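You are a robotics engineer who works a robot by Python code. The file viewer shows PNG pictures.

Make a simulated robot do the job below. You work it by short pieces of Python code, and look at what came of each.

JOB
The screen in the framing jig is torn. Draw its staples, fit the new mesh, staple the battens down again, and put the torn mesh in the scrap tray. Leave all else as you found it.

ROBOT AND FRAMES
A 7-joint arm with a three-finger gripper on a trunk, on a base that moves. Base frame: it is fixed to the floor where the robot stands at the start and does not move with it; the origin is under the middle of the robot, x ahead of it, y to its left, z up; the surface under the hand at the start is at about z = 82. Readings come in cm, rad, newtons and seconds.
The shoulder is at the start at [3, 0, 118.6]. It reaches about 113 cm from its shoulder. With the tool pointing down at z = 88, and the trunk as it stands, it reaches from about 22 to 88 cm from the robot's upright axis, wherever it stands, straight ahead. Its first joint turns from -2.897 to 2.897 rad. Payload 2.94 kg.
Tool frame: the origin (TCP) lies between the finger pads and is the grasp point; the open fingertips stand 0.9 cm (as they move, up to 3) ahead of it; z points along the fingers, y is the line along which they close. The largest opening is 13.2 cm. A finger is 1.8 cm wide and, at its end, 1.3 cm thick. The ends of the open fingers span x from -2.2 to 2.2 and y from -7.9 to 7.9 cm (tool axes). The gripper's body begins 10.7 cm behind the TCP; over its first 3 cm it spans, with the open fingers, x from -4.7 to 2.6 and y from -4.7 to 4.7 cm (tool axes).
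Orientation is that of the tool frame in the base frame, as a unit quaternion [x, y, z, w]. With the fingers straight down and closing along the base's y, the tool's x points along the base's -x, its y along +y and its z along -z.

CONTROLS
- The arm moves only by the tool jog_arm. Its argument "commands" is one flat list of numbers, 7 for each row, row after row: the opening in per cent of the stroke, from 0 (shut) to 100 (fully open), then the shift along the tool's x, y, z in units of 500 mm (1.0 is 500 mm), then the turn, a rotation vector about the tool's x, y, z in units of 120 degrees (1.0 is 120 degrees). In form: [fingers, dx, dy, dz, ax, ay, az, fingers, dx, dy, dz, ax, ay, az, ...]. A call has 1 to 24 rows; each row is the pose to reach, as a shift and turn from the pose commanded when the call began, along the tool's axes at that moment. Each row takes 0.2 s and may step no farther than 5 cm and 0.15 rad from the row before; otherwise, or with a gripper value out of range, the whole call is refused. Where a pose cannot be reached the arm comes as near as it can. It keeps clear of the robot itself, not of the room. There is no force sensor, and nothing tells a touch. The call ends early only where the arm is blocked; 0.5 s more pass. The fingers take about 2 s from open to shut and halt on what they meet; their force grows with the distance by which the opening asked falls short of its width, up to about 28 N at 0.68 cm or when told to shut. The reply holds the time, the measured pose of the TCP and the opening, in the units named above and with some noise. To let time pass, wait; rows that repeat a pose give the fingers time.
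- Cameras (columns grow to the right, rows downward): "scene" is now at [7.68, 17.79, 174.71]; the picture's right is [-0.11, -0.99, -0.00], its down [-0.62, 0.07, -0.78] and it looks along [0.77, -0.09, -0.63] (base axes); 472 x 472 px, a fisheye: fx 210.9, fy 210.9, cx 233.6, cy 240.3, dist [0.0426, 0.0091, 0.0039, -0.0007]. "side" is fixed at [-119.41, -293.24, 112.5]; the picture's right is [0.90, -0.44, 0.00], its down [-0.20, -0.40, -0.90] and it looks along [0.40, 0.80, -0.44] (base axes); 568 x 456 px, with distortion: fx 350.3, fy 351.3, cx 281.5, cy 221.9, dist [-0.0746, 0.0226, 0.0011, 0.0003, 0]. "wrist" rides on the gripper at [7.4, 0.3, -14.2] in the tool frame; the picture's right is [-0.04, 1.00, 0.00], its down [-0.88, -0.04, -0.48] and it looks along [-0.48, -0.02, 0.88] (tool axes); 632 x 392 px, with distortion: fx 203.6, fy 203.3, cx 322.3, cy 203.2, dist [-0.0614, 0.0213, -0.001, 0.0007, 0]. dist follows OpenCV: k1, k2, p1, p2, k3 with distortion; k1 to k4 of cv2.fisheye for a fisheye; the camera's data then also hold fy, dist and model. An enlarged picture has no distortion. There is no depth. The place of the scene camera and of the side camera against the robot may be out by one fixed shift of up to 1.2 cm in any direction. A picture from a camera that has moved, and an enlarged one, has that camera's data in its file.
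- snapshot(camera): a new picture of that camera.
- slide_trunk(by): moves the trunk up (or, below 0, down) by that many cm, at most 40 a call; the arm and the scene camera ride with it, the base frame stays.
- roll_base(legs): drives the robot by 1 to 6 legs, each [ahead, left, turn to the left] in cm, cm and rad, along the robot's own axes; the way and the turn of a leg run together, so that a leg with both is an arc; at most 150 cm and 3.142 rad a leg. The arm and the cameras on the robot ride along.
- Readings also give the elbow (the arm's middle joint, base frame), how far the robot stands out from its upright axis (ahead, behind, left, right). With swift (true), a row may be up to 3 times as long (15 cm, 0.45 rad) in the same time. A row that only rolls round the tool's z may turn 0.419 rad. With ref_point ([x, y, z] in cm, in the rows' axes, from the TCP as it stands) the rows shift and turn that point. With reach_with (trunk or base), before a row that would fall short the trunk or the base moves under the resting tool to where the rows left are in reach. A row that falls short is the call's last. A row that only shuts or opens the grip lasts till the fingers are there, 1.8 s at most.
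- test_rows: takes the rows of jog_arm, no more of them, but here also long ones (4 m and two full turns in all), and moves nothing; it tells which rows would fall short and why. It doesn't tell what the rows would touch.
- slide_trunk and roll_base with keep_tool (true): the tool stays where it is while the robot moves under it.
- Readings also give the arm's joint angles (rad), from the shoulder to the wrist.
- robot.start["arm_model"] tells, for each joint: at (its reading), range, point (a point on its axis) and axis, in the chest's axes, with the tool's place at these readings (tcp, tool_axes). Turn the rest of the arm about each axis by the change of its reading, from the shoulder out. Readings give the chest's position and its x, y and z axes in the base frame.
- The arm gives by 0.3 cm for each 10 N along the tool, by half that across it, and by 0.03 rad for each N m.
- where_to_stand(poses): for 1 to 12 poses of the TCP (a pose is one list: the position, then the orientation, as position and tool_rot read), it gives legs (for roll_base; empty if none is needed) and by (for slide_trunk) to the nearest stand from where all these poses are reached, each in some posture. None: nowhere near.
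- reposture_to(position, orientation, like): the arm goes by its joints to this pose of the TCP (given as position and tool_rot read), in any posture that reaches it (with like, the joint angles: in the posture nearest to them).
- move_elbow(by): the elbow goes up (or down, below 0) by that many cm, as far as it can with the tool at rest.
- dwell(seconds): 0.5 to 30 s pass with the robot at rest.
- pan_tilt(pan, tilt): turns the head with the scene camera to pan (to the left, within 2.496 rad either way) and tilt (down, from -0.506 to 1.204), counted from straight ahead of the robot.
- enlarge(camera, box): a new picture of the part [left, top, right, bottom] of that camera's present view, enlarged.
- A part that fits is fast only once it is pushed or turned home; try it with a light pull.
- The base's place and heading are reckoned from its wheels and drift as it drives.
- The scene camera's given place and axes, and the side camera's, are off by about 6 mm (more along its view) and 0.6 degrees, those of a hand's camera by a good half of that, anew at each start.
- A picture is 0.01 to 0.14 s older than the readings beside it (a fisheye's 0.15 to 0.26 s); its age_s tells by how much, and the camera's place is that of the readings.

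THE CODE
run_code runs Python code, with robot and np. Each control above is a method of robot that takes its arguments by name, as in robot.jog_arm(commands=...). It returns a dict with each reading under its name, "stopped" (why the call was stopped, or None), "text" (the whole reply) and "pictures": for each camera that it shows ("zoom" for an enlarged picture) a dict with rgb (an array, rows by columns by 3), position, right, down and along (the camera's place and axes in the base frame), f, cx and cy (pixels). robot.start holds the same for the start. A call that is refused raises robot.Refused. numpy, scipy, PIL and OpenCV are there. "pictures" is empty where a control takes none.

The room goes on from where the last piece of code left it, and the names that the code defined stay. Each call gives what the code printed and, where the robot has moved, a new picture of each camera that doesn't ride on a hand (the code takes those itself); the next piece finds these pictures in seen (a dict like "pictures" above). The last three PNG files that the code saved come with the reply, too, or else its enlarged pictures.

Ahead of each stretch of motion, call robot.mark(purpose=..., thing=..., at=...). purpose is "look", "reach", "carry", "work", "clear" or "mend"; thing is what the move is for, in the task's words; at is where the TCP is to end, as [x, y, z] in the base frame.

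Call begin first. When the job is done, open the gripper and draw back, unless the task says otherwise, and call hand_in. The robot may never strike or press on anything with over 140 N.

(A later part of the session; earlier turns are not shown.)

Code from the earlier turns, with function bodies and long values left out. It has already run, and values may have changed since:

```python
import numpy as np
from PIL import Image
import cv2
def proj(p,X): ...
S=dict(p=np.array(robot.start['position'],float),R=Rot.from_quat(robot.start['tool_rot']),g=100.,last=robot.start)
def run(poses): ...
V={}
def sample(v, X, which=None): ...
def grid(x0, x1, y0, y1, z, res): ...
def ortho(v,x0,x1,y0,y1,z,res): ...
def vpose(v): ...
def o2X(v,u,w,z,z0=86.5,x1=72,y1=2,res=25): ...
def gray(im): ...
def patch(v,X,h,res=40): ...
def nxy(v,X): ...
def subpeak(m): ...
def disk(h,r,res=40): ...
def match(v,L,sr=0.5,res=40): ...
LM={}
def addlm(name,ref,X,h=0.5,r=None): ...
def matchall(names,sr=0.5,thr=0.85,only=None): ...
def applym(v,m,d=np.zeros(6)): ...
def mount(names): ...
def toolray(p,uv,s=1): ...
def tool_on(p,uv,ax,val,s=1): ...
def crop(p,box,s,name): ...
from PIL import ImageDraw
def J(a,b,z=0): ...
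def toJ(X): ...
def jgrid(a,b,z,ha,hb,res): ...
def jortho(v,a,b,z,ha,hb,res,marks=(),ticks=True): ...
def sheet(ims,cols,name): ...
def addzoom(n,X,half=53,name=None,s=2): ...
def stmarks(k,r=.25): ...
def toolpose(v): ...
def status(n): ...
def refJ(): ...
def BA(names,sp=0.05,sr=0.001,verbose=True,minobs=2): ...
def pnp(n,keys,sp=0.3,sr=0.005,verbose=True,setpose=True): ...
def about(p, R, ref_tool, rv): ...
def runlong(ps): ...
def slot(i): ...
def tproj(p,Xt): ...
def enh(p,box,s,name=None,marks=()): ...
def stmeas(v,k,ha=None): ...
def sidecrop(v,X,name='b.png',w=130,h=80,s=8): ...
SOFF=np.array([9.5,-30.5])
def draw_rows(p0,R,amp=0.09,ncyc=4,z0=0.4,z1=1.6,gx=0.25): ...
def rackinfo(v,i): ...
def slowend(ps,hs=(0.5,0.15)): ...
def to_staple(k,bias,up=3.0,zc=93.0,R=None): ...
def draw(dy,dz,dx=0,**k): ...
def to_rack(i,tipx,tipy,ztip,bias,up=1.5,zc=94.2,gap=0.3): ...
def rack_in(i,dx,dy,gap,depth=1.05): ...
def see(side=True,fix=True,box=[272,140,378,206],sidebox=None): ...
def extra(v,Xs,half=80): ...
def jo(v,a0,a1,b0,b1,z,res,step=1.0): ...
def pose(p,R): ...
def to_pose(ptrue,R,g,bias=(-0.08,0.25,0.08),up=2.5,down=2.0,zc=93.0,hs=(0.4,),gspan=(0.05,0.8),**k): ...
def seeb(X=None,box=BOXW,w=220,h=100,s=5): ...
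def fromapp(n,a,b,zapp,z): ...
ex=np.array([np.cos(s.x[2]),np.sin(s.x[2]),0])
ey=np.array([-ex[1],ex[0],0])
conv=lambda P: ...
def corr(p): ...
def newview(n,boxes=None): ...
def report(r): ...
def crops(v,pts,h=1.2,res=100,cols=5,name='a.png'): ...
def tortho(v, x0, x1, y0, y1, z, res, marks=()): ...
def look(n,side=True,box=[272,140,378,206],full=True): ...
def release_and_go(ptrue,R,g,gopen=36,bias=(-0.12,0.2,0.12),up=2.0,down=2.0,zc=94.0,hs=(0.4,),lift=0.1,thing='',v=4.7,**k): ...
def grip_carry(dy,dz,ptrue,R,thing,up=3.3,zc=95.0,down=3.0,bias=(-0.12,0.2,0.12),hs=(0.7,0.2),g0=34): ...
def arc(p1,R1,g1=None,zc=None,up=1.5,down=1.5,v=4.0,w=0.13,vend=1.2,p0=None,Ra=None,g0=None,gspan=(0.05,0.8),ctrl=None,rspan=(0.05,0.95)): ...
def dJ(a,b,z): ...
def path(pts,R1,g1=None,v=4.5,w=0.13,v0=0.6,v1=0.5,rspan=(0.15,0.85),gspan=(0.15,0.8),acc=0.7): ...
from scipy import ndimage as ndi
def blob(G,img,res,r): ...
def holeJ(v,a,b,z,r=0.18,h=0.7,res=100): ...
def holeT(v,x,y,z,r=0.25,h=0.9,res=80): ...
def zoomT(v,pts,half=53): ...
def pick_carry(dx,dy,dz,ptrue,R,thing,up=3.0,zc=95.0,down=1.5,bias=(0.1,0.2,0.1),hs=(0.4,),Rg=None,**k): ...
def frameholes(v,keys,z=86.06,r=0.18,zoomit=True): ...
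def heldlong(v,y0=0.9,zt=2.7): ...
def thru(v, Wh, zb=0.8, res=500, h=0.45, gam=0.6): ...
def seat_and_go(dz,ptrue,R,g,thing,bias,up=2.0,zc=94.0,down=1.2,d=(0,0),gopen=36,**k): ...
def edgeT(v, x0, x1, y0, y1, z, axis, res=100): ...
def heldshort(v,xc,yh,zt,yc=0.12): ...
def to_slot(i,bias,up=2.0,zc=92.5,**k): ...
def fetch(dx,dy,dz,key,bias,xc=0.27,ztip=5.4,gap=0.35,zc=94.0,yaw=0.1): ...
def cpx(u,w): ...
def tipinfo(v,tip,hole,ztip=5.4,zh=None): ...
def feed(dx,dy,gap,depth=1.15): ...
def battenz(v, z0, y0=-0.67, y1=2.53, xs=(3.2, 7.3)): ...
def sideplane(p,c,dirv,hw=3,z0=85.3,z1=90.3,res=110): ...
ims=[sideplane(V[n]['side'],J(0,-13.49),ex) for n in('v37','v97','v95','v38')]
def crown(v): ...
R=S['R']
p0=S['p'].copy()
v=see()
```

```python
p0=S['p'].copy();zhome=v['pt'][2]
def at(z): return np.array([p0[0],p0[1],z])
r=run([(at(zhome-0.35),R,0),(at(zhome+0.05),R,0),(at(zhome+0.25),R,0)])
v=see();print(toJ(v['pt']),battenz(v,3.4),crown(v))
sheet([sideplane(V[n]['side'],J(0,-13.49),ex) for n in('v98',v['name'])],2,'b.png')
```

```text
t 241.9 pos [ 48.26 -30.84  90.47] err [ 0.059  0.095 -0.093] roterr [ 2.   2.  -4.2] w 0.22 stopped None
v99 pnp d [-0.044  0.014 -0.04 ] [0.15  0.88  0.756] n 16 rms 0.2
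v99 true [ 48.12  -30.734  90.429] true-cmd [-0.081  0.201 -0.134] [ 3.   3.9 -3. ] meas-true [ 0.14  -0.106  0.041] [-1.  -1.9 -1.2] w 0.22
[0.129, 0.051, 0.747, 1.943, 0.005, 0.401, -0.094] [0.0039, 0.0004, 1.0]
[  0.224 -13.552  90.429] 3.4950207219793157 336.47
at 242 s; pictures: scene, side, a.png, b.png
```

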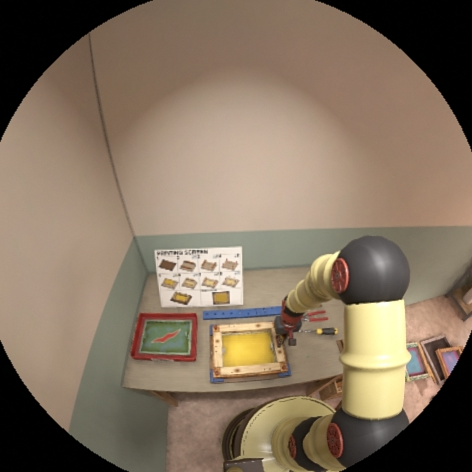

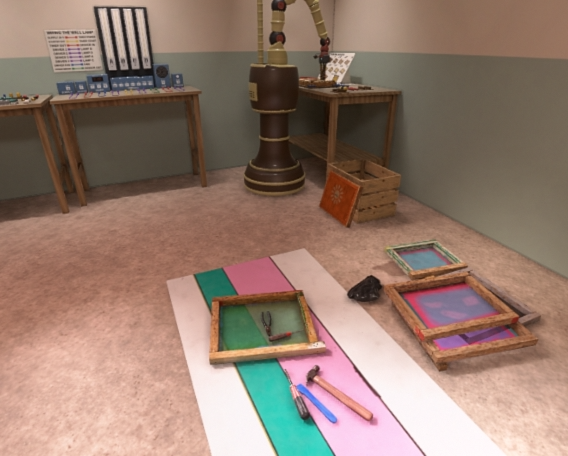

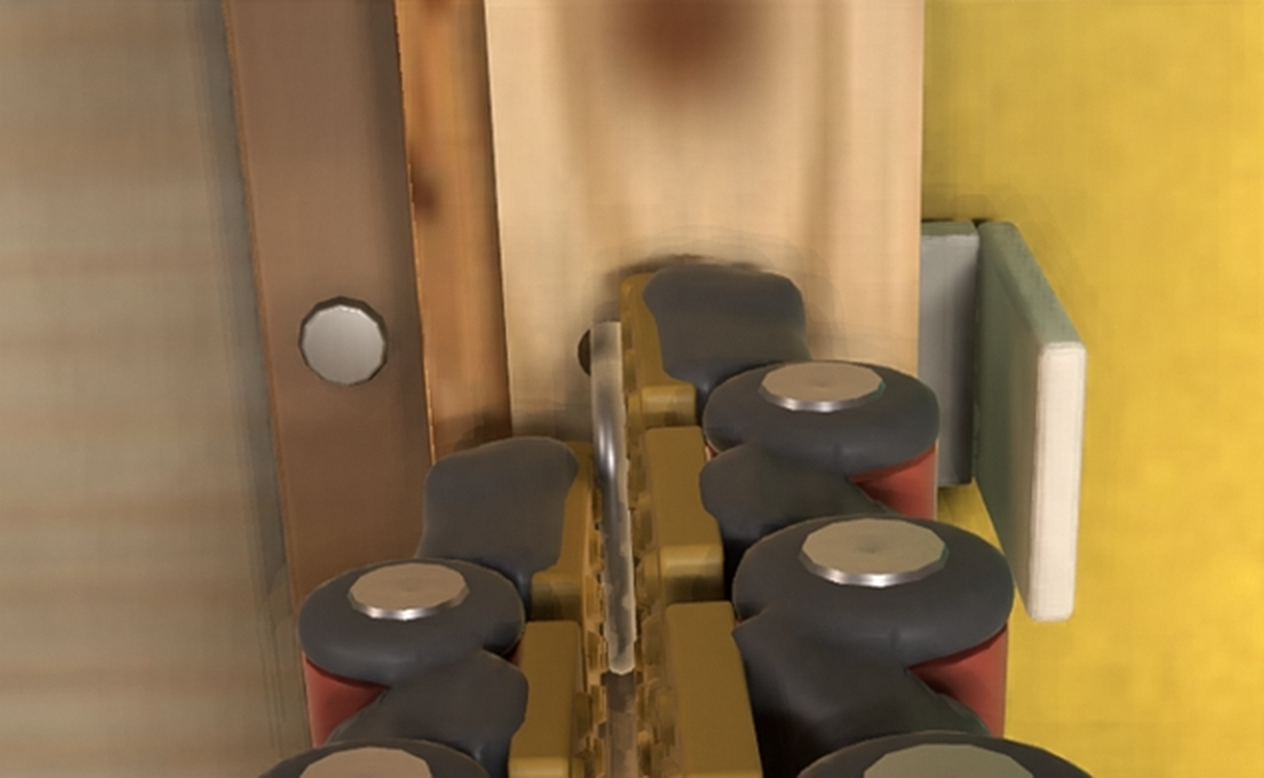

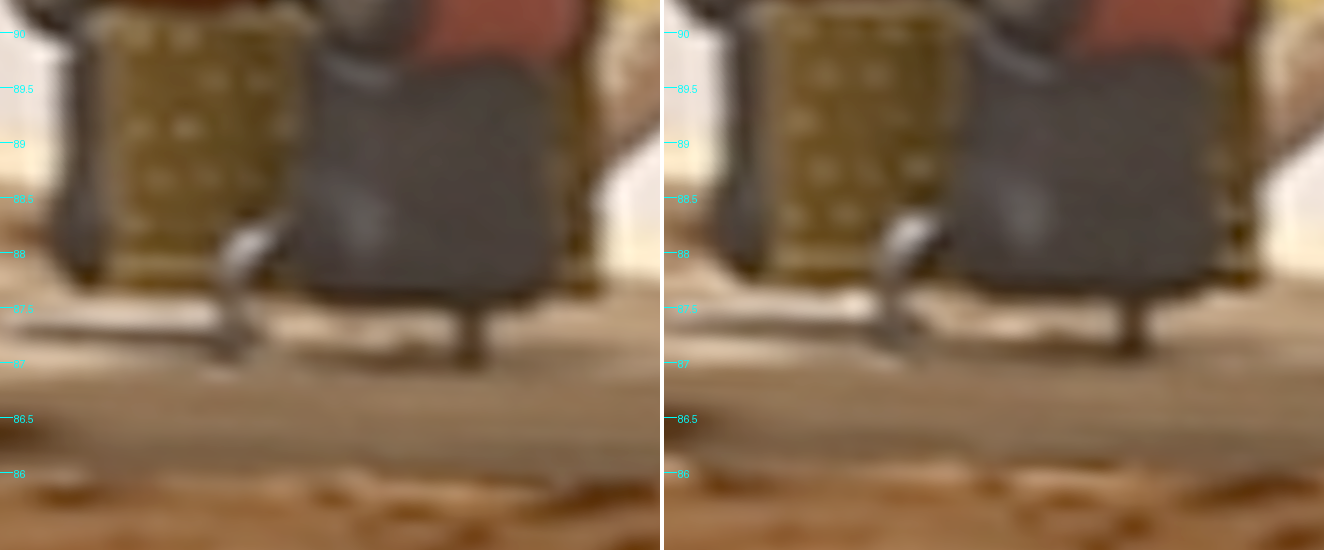

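```python
def letgo(zhome):
    p=S['p'].copy();p[2]=zhome-0.12
    robot.mark(purpose='clear',thing='staple',at=[float(x) for x in p+[0,0,1.6]])
    run([(p,S['R'],0),(p,S['R'],9)])
    v=see();return v
vr=letgo(zhome);print(battenz(vr,3.4))
v=to_slot(4,(-0.03,0.17,0.07),up=1.5)
sheet([sideplane(V['v37']['side'],J(0,-13.49),ex),sideplane(vr['side'],J(0,-13.49),ex),sideplane(v['side'],J(0,-13.49),ex)],3,'c.png')
```

```text
t 242.9 pos [ 48.2  -30.72  90.22] err [-0.001  0.215  0.027] roterr [ 0.1  4.  -4.2] w 1.18 stopped None
v100 pnp d [-0.079  0.03   0.015] [0.4   0.709 0.006] n 17 rms 0.18
v100 true [ 48.246 -30.67   90.22 ] true-cmd [0.044 0.265 0.027] [ 2.1  4.5 -2.9] meas-true [-0.046 -0.05   0.   ] [-2.  -0.5 -1.2] w 1.18
[0.127, 0.058, 0.749, 1.936, 0.003, 0.4, -0.091] [0.0036, 0.0006, 1.0]
3.3931414933980157
8
t 245.1 pos [ 67.76 -32.3   88.75] err [ 0.065 -0.053 -0.03 ] roterr [ 2.1  4.  -2.4] w 1.18 stopped None
v101 pnp d [ 0.103 -0.03   0.06 ] [-0.373 -0.425 -0.795] n 11 rms 0.39
v101 true [ 67.667 -32.29   88.639] true-cmd [-0.028 -0.043 -0.141] [ 2.1  3.8 -2.4] meas-true [ 0.093 -0.01   0.111] [ 0.   0.1 -0.1] w 1.18
[0.113, 0.459, 0.592, 1.447, 0.003, 0.644, -0.075] [0.0055, 0.0004, 1.0]
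[ 19.815 -14.372  88.639]
rn4 [1.384 0.325 5.415]
rf4 [-0.815  0.332  5.405]
at 245 s; pictures: scene, side, a.png, b.png, c.png
```

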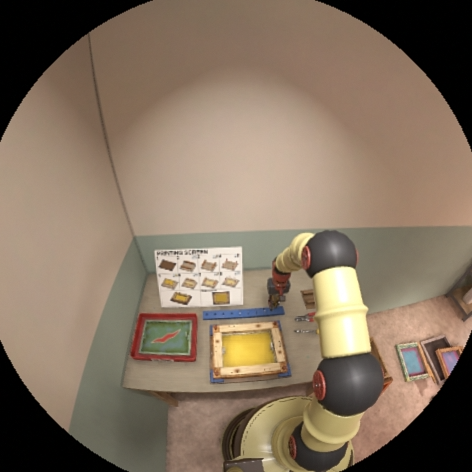

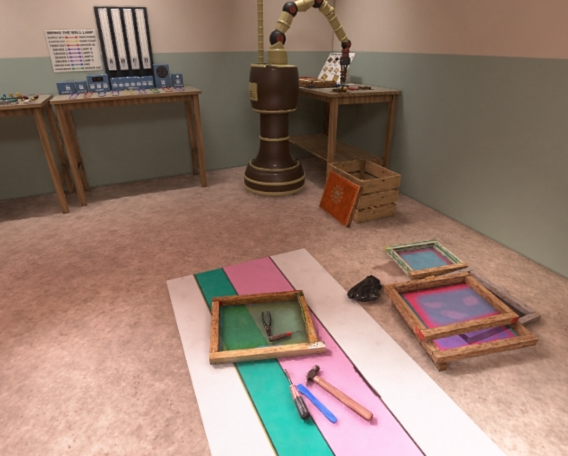

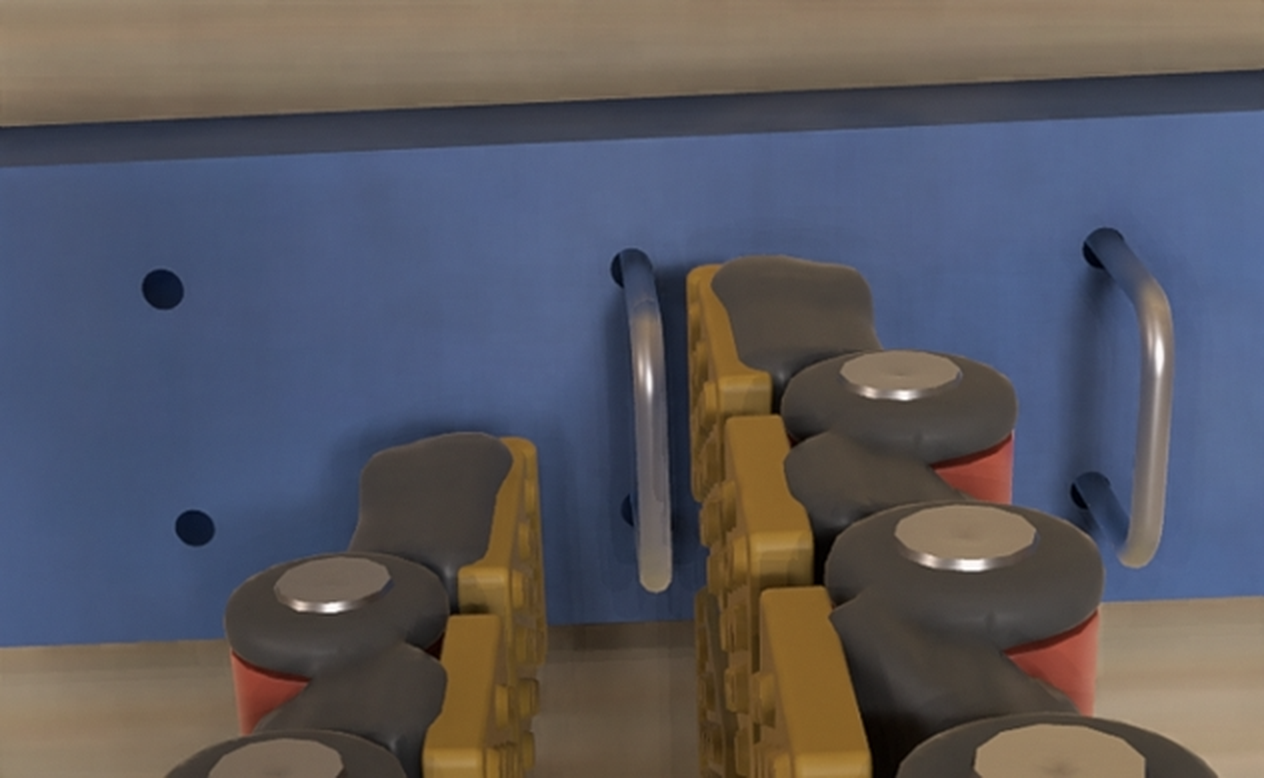

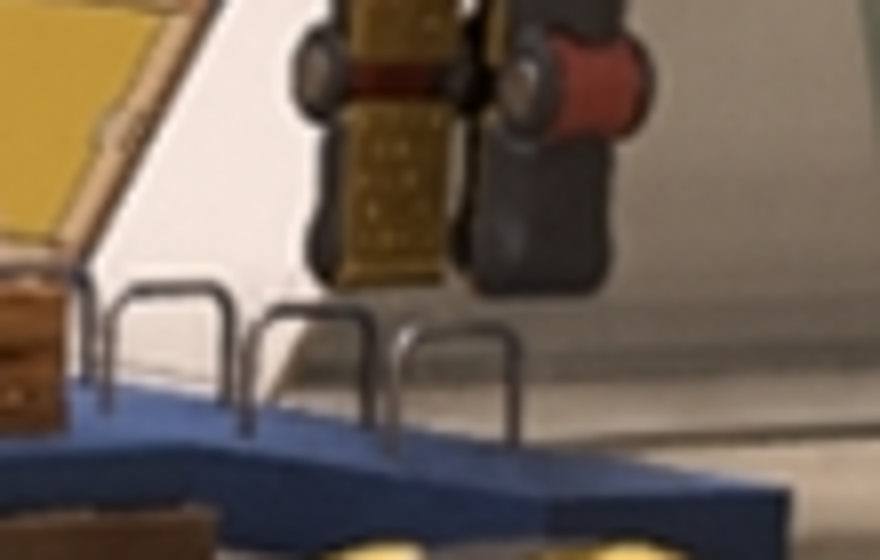

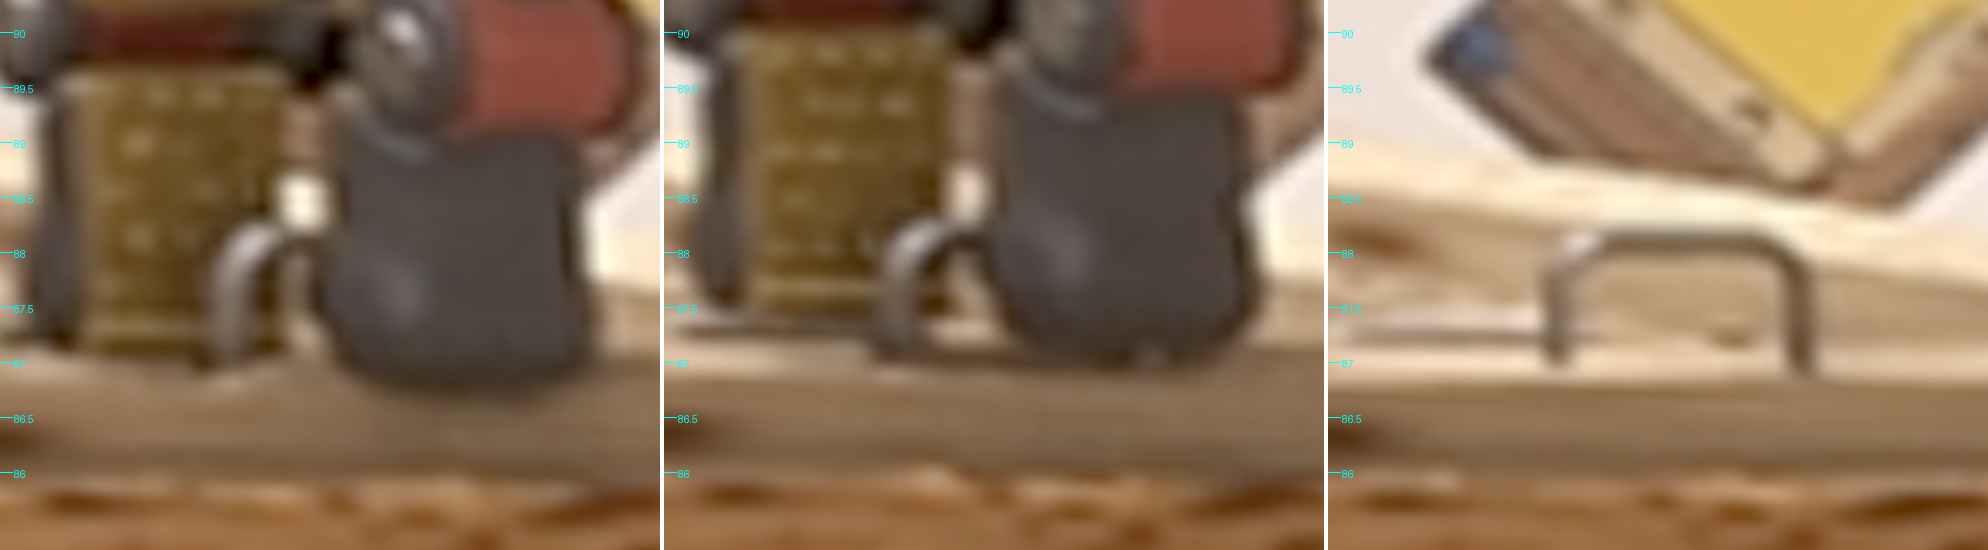

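```python
vg,v=fetch(0,0.13,-1.5,'FR',(0.15,0.2,0.12),xc=0.28)
print(vg['Rt'].inv().apply(LM['rn4']['X']-vg['pt']))
```

```text
t 247.1 pos [ 67.87 -31.94  87.25] err [ 0.17   0.177 -0.03 ] roterr [ 0.1  6.  -0.4] w 0.23 stopped None
v102 pnp d [-0.04   0.091 -0.132] [-0.478  0.551 -2.266] n 9 rms 0.19
v102 true [ 67.716 -32.006  87.319] true-cmd [0.016 0.11  0.039] [ 1.5  5.1 -2.3] meas-true [ 0.154  0.066 -0.069] [-1.4  0.9  1.9] w 0.23
[0.108, 0.48, 0.599, 1.438, 0.002, 0.627, -0.068] [0.0054, 0.0004, 1.0]
18
t 251.1 pos [ 58.57 -23.89  92.42] err [-0.071  0.108 -0.07 ] roterr [-2.8  2.9 -6.6] w 0.23 stopped None
v103 pnp d [0.04  0.094 0.008] [ 0.079  0.388 -1.465] n 9 rms 0.37
v103 true [ 58.756 -23.762  92.586] true-cmd [0.115 0.236 0.096] [-1.   4.6 -5.8] meas-true [-0.186 -0.128 -0.166] [-1.8 -1.8 -0.8] w 0.23
[-0.035, 0.206, 0.656, 1.707, -0.003, 0.572, -1.489] [0.0043, 0.0011, 1.0]
[10.59  -6.185 92.586]
[1.422 0.045 4.096]
at 251 s; pictures: scene, side, a.png, b.png, c.png
```

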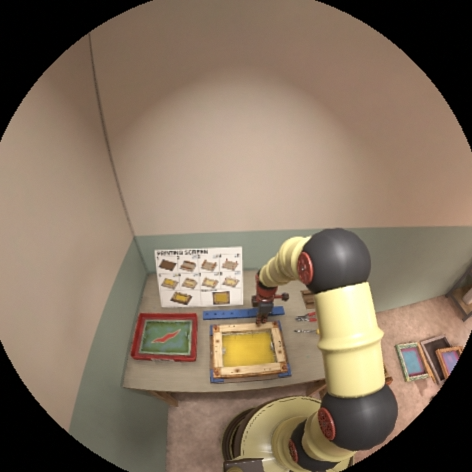

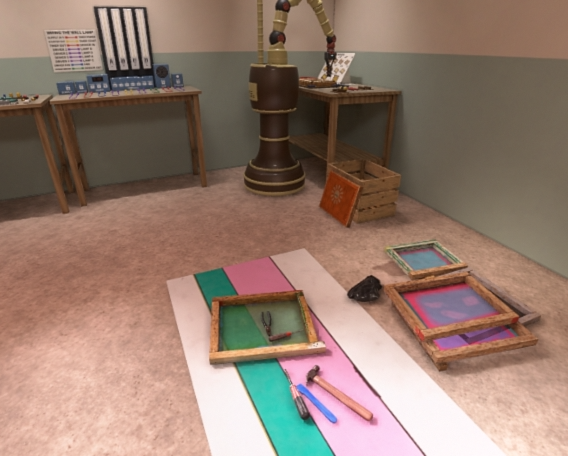

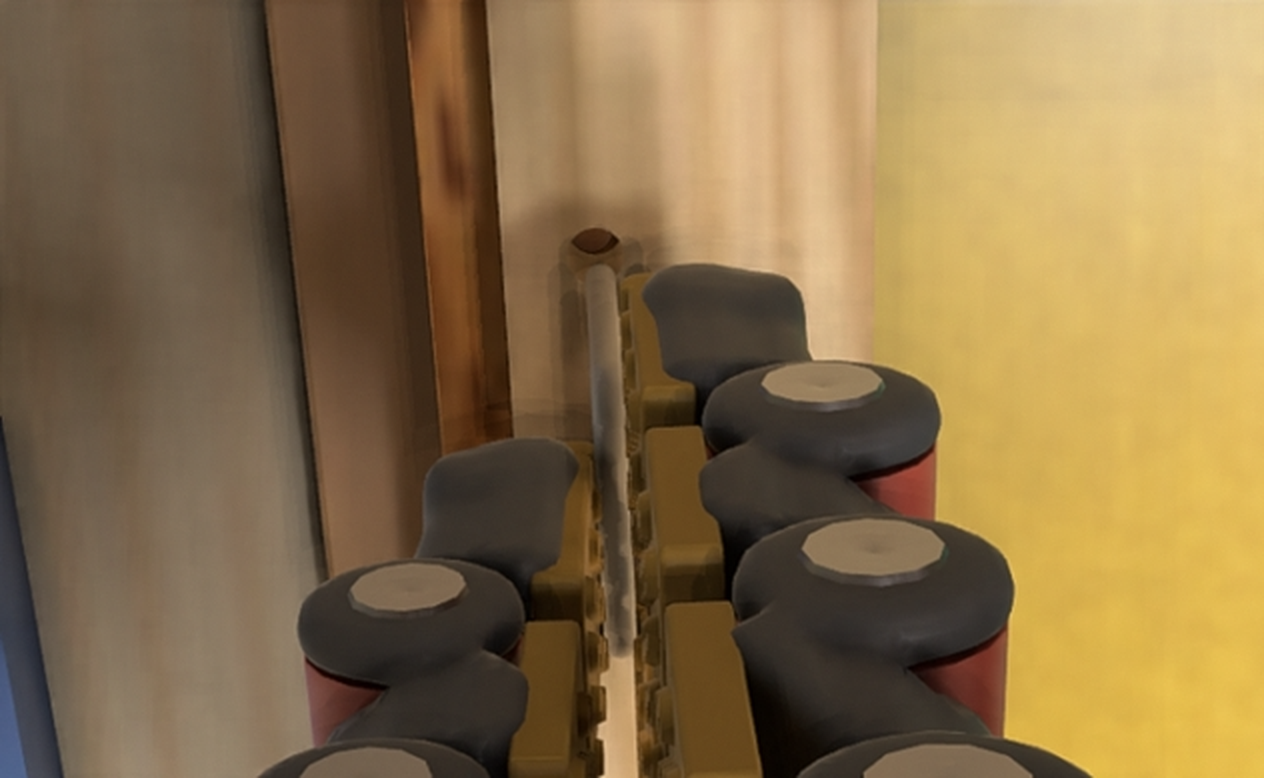

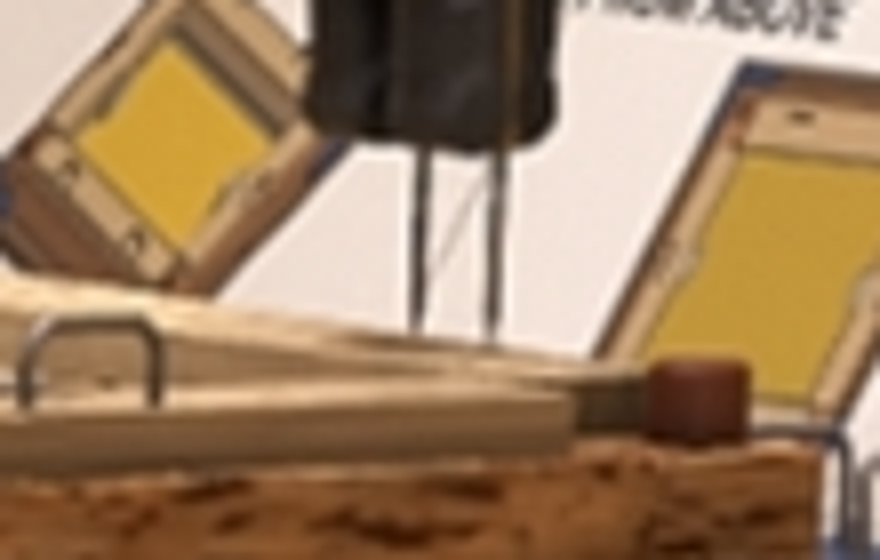

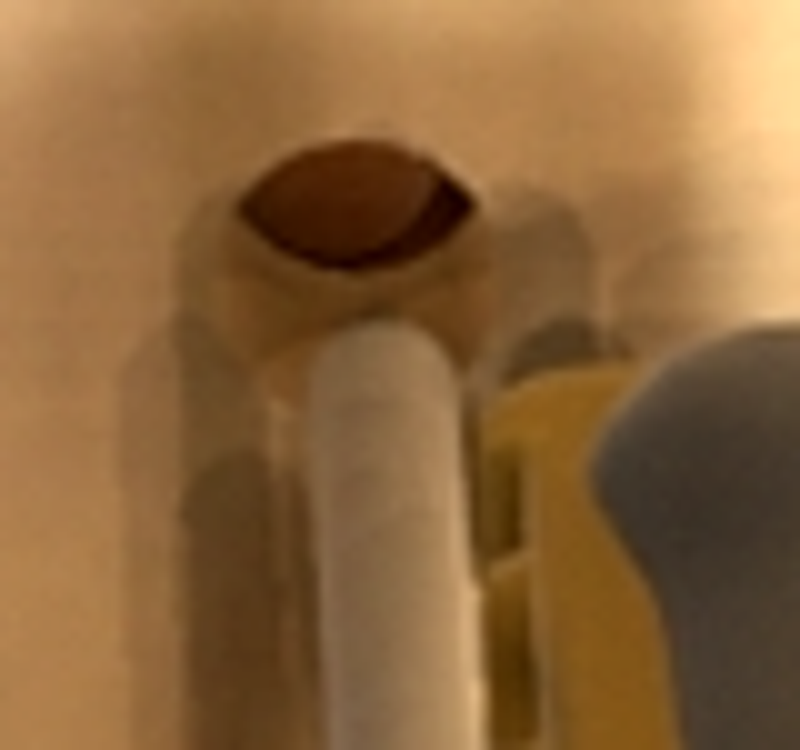

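```python
def drive(v,dx,dy,rackz,y0=-0.67,y1=2.53,xs=(3.2,6.3),force=0.8):
    zb=battenz(v,5.72,y0,y1,xs);ztip=rackz+1.29;gap=zb-ztip;zb_home=rackz-0.655
    print('batten z',round(zb,3),'gap',round(gap,2),'home',round(zb_home,3))
    c0=S['p'][2];cr=crown(v)
    v1=feed(dx,dy,gap)
    z1=battenz(v1,zb-gap-1.1,y0,y1,xs);lag=(c0-S['p'][2])-(zb-z1);print('fed: batten z',round(z1,3),'lag',round(lag,2),crown(v1)-cr)
    if lag>0.3 or S['last']['stopped']: print('RESISTS');return v1,None,None
    R=S['R'];p0=S['p'].copy();D=z1-zb_home+force
    run([(p0+[0,0,-h*D],R,0) for h in (0.22,0.47,0.7,0.9,1.0)])
    v2=see();z2=battenz(v2,zb_home,y0,y1,xs);print('pressed: batten z',round(z2,3),'want',round(zb_home,3),crown(v2)-cr)
    if z2>zb_home+0.12: print('NOT HOME');return v1,v2,None
    zhome=v2['pt'][2];at=lambda z:np.array([p0[0],p0[1],z])
    run([(at(zhome-0.35),R,0),(at(zhome+0.05),R,0),(at(zhome+0.27),R,0)])
    v3=see();z3=battenz(v3,zb_home,y0,y1,xs);print('pulled: batten z',round(z3,3),'rise of tool',round(v3['pt'][2]-zhome,2),crown(v3)-cr)
    return v1,v2,v3
d=tipinfo(v,(380,318),(357,273),ztip=5.38)
v1,v2,v3=drive(v,d[0]-0.03,d[1]-0.02,4.096)
sheet([sideplane(u['side'],J(10.5,-6.5),ey*-1,hw=5,res=80) for u in(v1,v2,v3) if u],3,'b.png')
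```

```text
tip [1.445 0.067 5.38 ] hole [1.422 0.026 5.726] hole-tip [-0.023 -0.041  0.346]
batten z 5.395 gap 0.01 home 3.441
t 252.3 pos [ 58.67 -23.8   91.67] err [-0.033  0.147  0.339] roterr [-2.8  2.9 -9.4] w 0.23 stopped None
v104 pnp d [-0.043 -0.023  0.008] [ 1.005  0.144 -3.051] n 9 rms 0.35
v104 true [ 58.781 -23.702  91.718] true-cmd [0.078 0.245 0.387] [-2.5  2.2 -7.7] meas-true [-0.111 -0.098 -0.048] [-0.3  0.6 -1.7] w 0.23
[-0.038, 0.22, 0.663, 1.703, -0.005, 0.553, -1.484] [0.0041, 0.0009, 1.0]
[10.613 -6.124 91.718]
fed: batten z 4.518 lag 0.28 10.189999999999998
t 253.4 pos [ 58.83 -23.79  90.23] err [0.127 0.157 0.777] roterr [-2.8  0.1 -0.9] w 0.23 stopped None
v105 pnp d [0.013 0.111 0.073] [ 0.337 -0.242 -0.892] n 8 rms 0.36
v105 true [ 58.913 -23.689  90.31 ] true-cmd [0.21  0.258 0.857] [ 0.   2.6 -2.4] meas-true [-0.083 -0.101 -0.08 ] [-2.8 -2.6  1.4] w 0.23
[-0.037, 0.248, 0.674, 1.686, -0.002, 0.532, -1.494] [0.0025, 0.0009, 1.0]
pressed: batten z 3.125 want 3.441 10.28000000000003
t 254.4 pos [ 58.71 -23.93  90.54] err [ 0.007  0.017 -0.04 ] roterr [-1.4 -1.4 -0.9] w 0.23 stopped None
v106 pnp d [ 0.019 -0.029 -0.009] [-0.397  0.321 -1.024] n 8 rms 0.37
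v106 true [ 58.872 -23.774  90.626] true-cmd [0.169 0.173 0.046] [ 1.   1.3 -1.7] meas-true [-0.162 -0.156 -0.086] [-2.4 -2.7  0.7] w 0.23
[-0.033, 0.234, 0.674, 1.696, 0.0, 0.534, -1.499] [0.0047, 0.0011, 1.0]
pulled: batten z 3.044 rise of tool 0.32 10.270000000000039
at 254 s; pictures: scene, side, a.png
```

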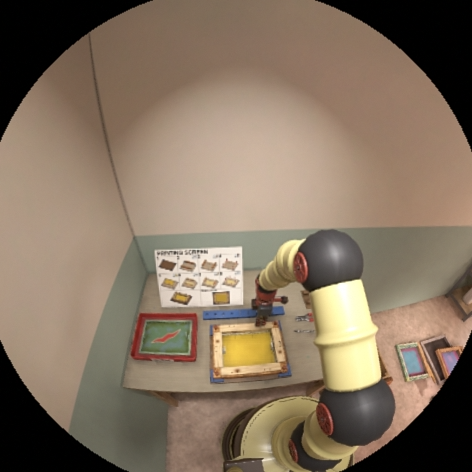

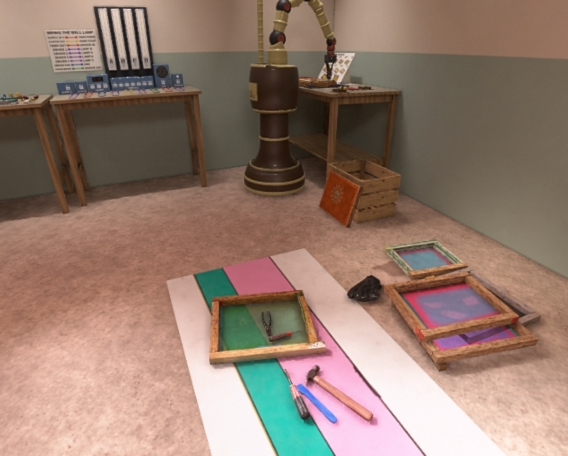

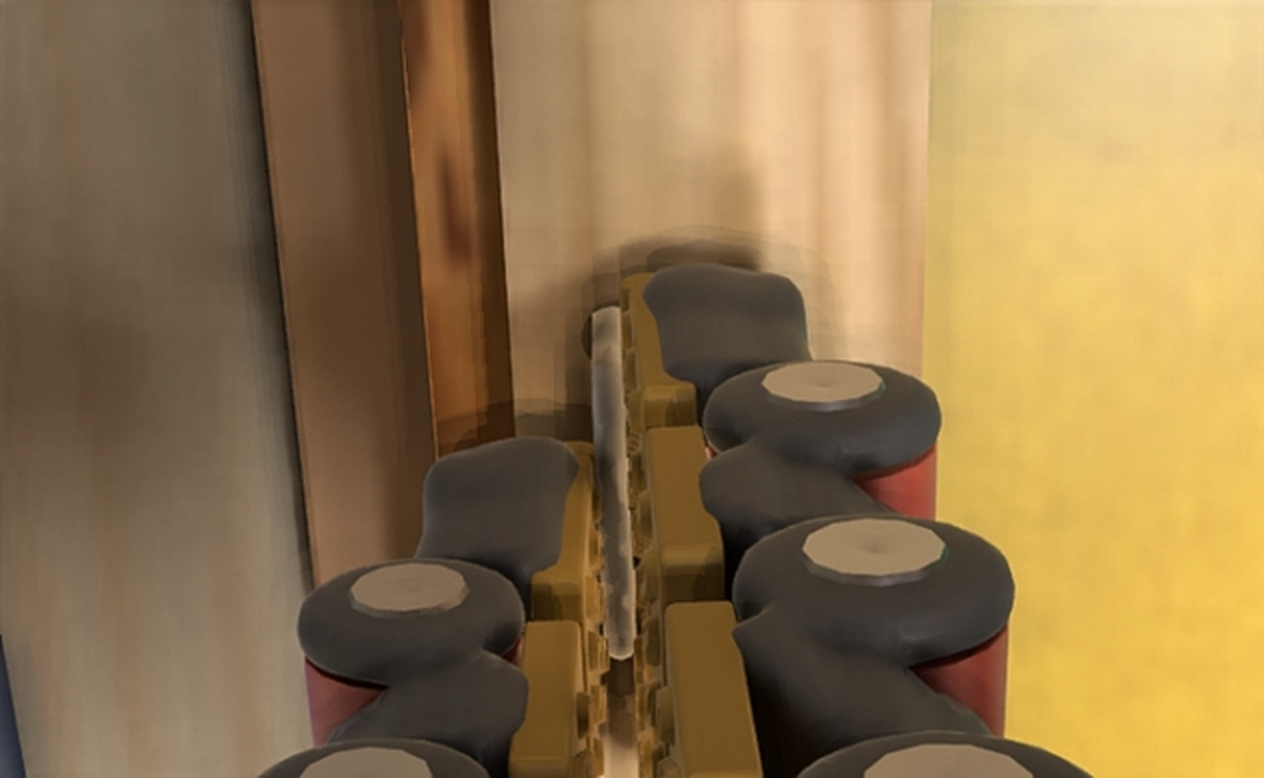

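```python
vr=letgo(v2['pt'][2])
v=to_slot(3,(-0.03,0.12,0.03),up=1.5,rspan=(0.12,0.9))
sheet([sideplane(u['side'],J(10.5,-6.5),ey*-1,hw=5,res=60) for u in(v2,v3,vr,v)],2,'c.png')
```

```text
t 255.7 pos [ 58.76 -23.87  90.32] err [0.057 0.077 0.13 ] roterr [-2.8  0.1 -0.9] w 1.17 stopped None
v107 pnp d [ 0.006 -0.007  0.061] [ 0.331 -0.16  -2.403] n 7 rms 0.39
v107 true [ 58.859 -23.719  90.287] true-cmd [0.156 0.227 0.096] [-1.7  1.7 -1.2] meas-true [-0.099 -0.151  0.033] [-1.1 -1.7  0.2] w 1.17
[-0.037, 0.241, 0.675, 1.693, -0.003, 0.531, -1.494] [0.0045, 0.0011, 1.0]
16
t 259.1 pos [ 67.87 -27.86  88.8 ] err [ 0.024  0.335 -0.02 ] roterr [-5.8  8.1 -2.4] w 1.17 stopped None
v108 pnp d [-0.107  0.083 -0.052] [ 0.161  0.816 -3.07 ] n 14 rms 0.31
v108 true [ 67.821 -27.972  88.769] true-cmd [-0.025  0.223 -0.051] [-4.   5.7 -2.1] meas-true [0.049 0.112 0.031] [-1.8  2.4 -0.3] w 1.17
[0.038, 0.452, 0.597, 1.449, -0.007, 0.646, 0.007] [0.0055, 0.0008, 1.0]
[ 19.807 -10.052  88.769]
rn3 [1.363 0.044 5.545]
rf3 [-0.832  0.05   5.533]
at 259 s; pictures: scene, side, a.png, b.png, c.png
```

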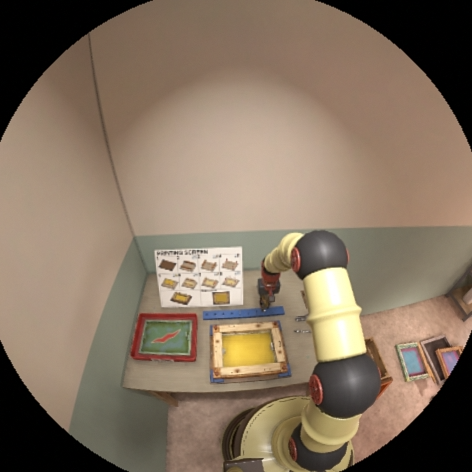

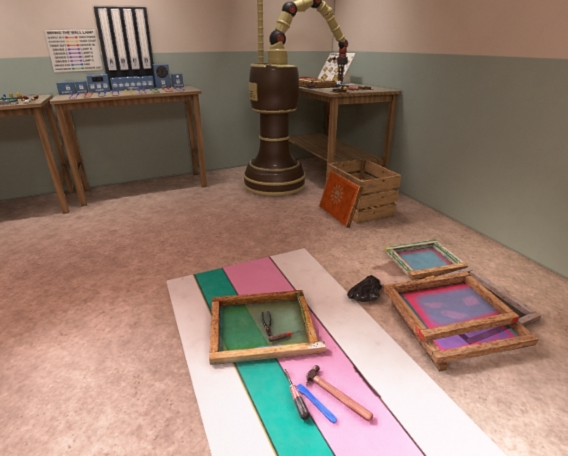

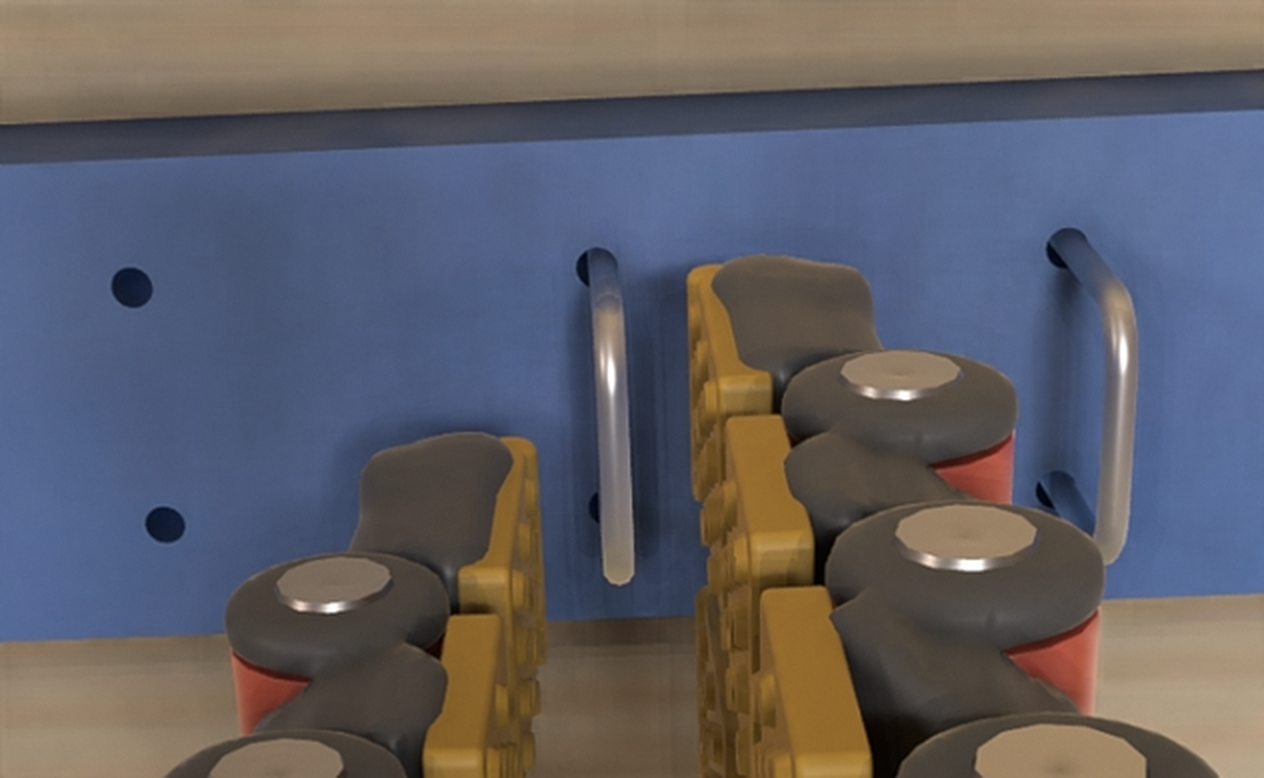

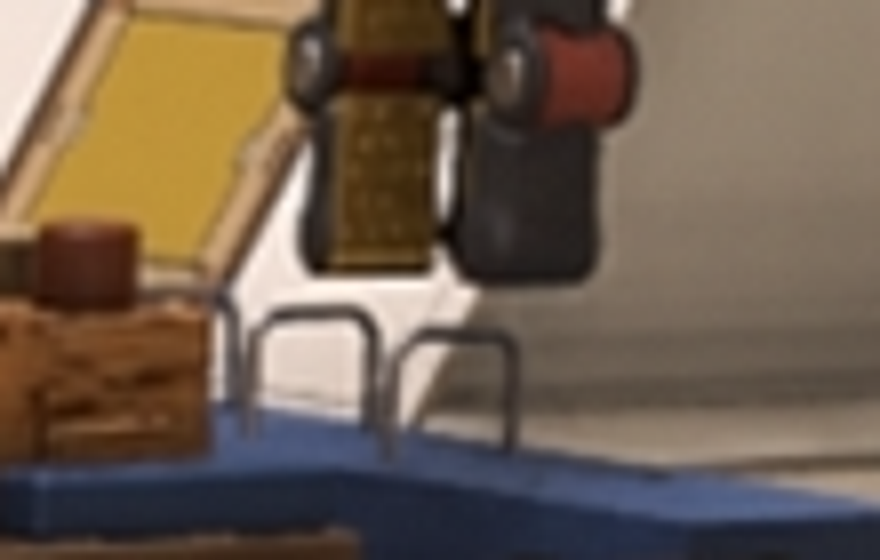

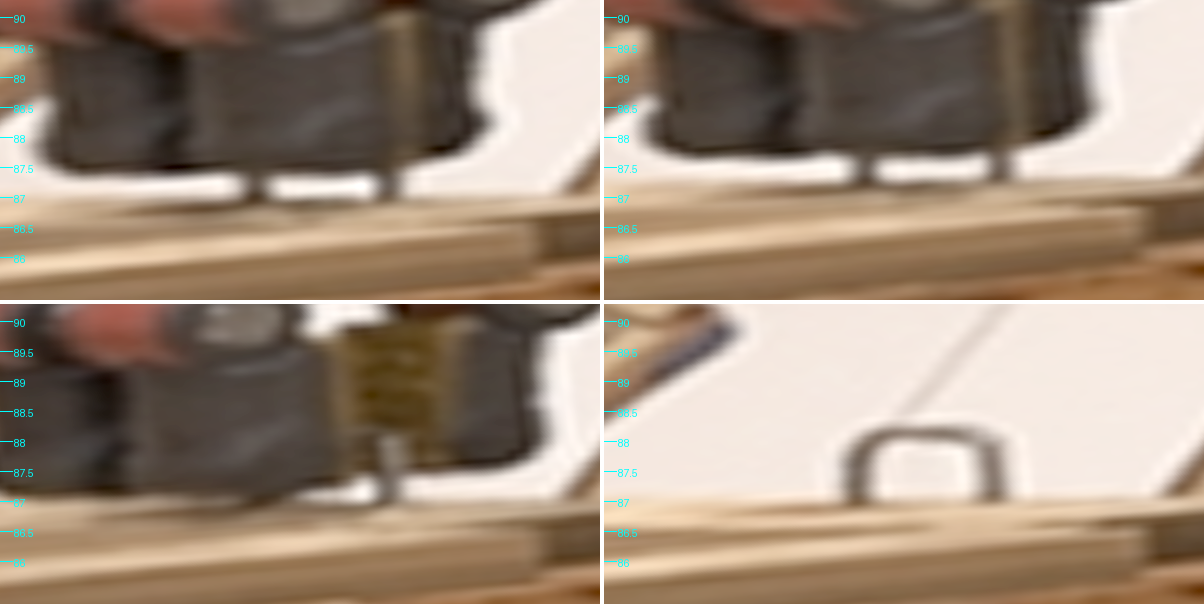

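```python
def drive(v,dx,dy,rackz,y0=-0.67,y1=2.53,xs=(3.2,4.2),force=0.8):
    zb=v['pt'][2]-86.86;off=zb-battenz(v,zb,y0,y1,xs);ztip=rackz+1.29;gap=zb-ztip;zb_home=rackz-0.655
    bz=lambda u,z:battenz(u,z-off,y0,y1,xs)+off
    print('batten z',round(zb,3),'off',round(off,2),'gap',round(gap,2),'home',round(zb_home,3))
    c0=S['p'][2]
    v1=feed(dx,dy,gap)
    z1=bz(v1,zb-gap-1.05);lag=(c0-S['p'][2])-(zb-z1);print('fed: batten z',round(z1,3),'lag',round(lag,2))
    if lag>0.33 or S['last']['stopped']: print('RESISTS');return v1,None,None
    R=S['R'];p0=S['p'].copy();D=z1-zb_home+force
    run([(p0+[0,0,-h*D],R,0) for h in (0.22,0.47,0.7,0.9,1.0)])
    v2=see();z2=bz(v2,zb_home);print('pressed: batten z',round(z2,3),'want',round(zb_home,3))
    if z2>zb_home+0.12: print('NOT HOME');return v1,v2,None
    zhome=v2['pt'][2];at=lambda z:np.array([p0[0],p0[1],z])
    run([(at(zhome-0.35),R,0),(at(zhome+0.0),R,0),(at(zhome+0.2),R,0)])
    v3=see();z3=bz(v3,zb_home);print('pulled: batten z',round(z3,3),'rise of tool',round(v3['pt'][2]-zhome,2))
    return v1,v2,v3
vg,v=fetch(0,-0.03,-1.55,'NR',(0.12,0.22,0.18),xc=0.3,yaw=0.25)
rz=vg['Rt'].inv().apply(LM['rn3']['X']-vg['pt']);print(rz)
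```

```text
t 261.3 pos [ 67.89 -27.98  87.39] err [0.045 0.245 0.12 ] roterr [ 4.1  7.9 -0.4] w 0.29 stopped None
v109 pnp d [-0.108 -0.027  0.003] [ 1.284  0.674 -0.531] n 13 rms 0.34
v109 true [ 67.803 -27.981  87.37 ] true-cmd [-0.042  0.244  0.1  ] [ 3.9  6.9 -1. ] meas-true [0.087 0.001 0.02 ] [0.2 1.  0.5] w 0.29
[0.042, 0.487, 0.579, 1.457, 0.007, 0.62, -0.007] [0.0053, 0.0007, 1.0]
18
t 265.2 pos [ 37.51 -23.07  92.45] err [-0.146  0.138  0.02 ] roterr [ 1.4  1.4 -0.7] w 0.24 stopped None
v110 pnp d [ 0.021  0.007 -0.024] [-0.102 -0.393  0.521] n 10 rms 0.19
v110 true [ 37.778 -22.931  92.513] true-cmd [0.123 0.276 0.083] [ 2.7  3.2 -1.7] meas-true [-0.268 -0.139 -0.063] [-1.3 -1.8  1. ] w 0.24
[-0.086, -0.173, 0.763, 2.22, 0.007, 0.332, -1.456] [0.0024, 0.0011, 1.0]
[-10.404  -6.143  92.513]
[1.347 0.016 4.148]
at 265 s; pictures: scene, side, a.png, b.png, c.png
```

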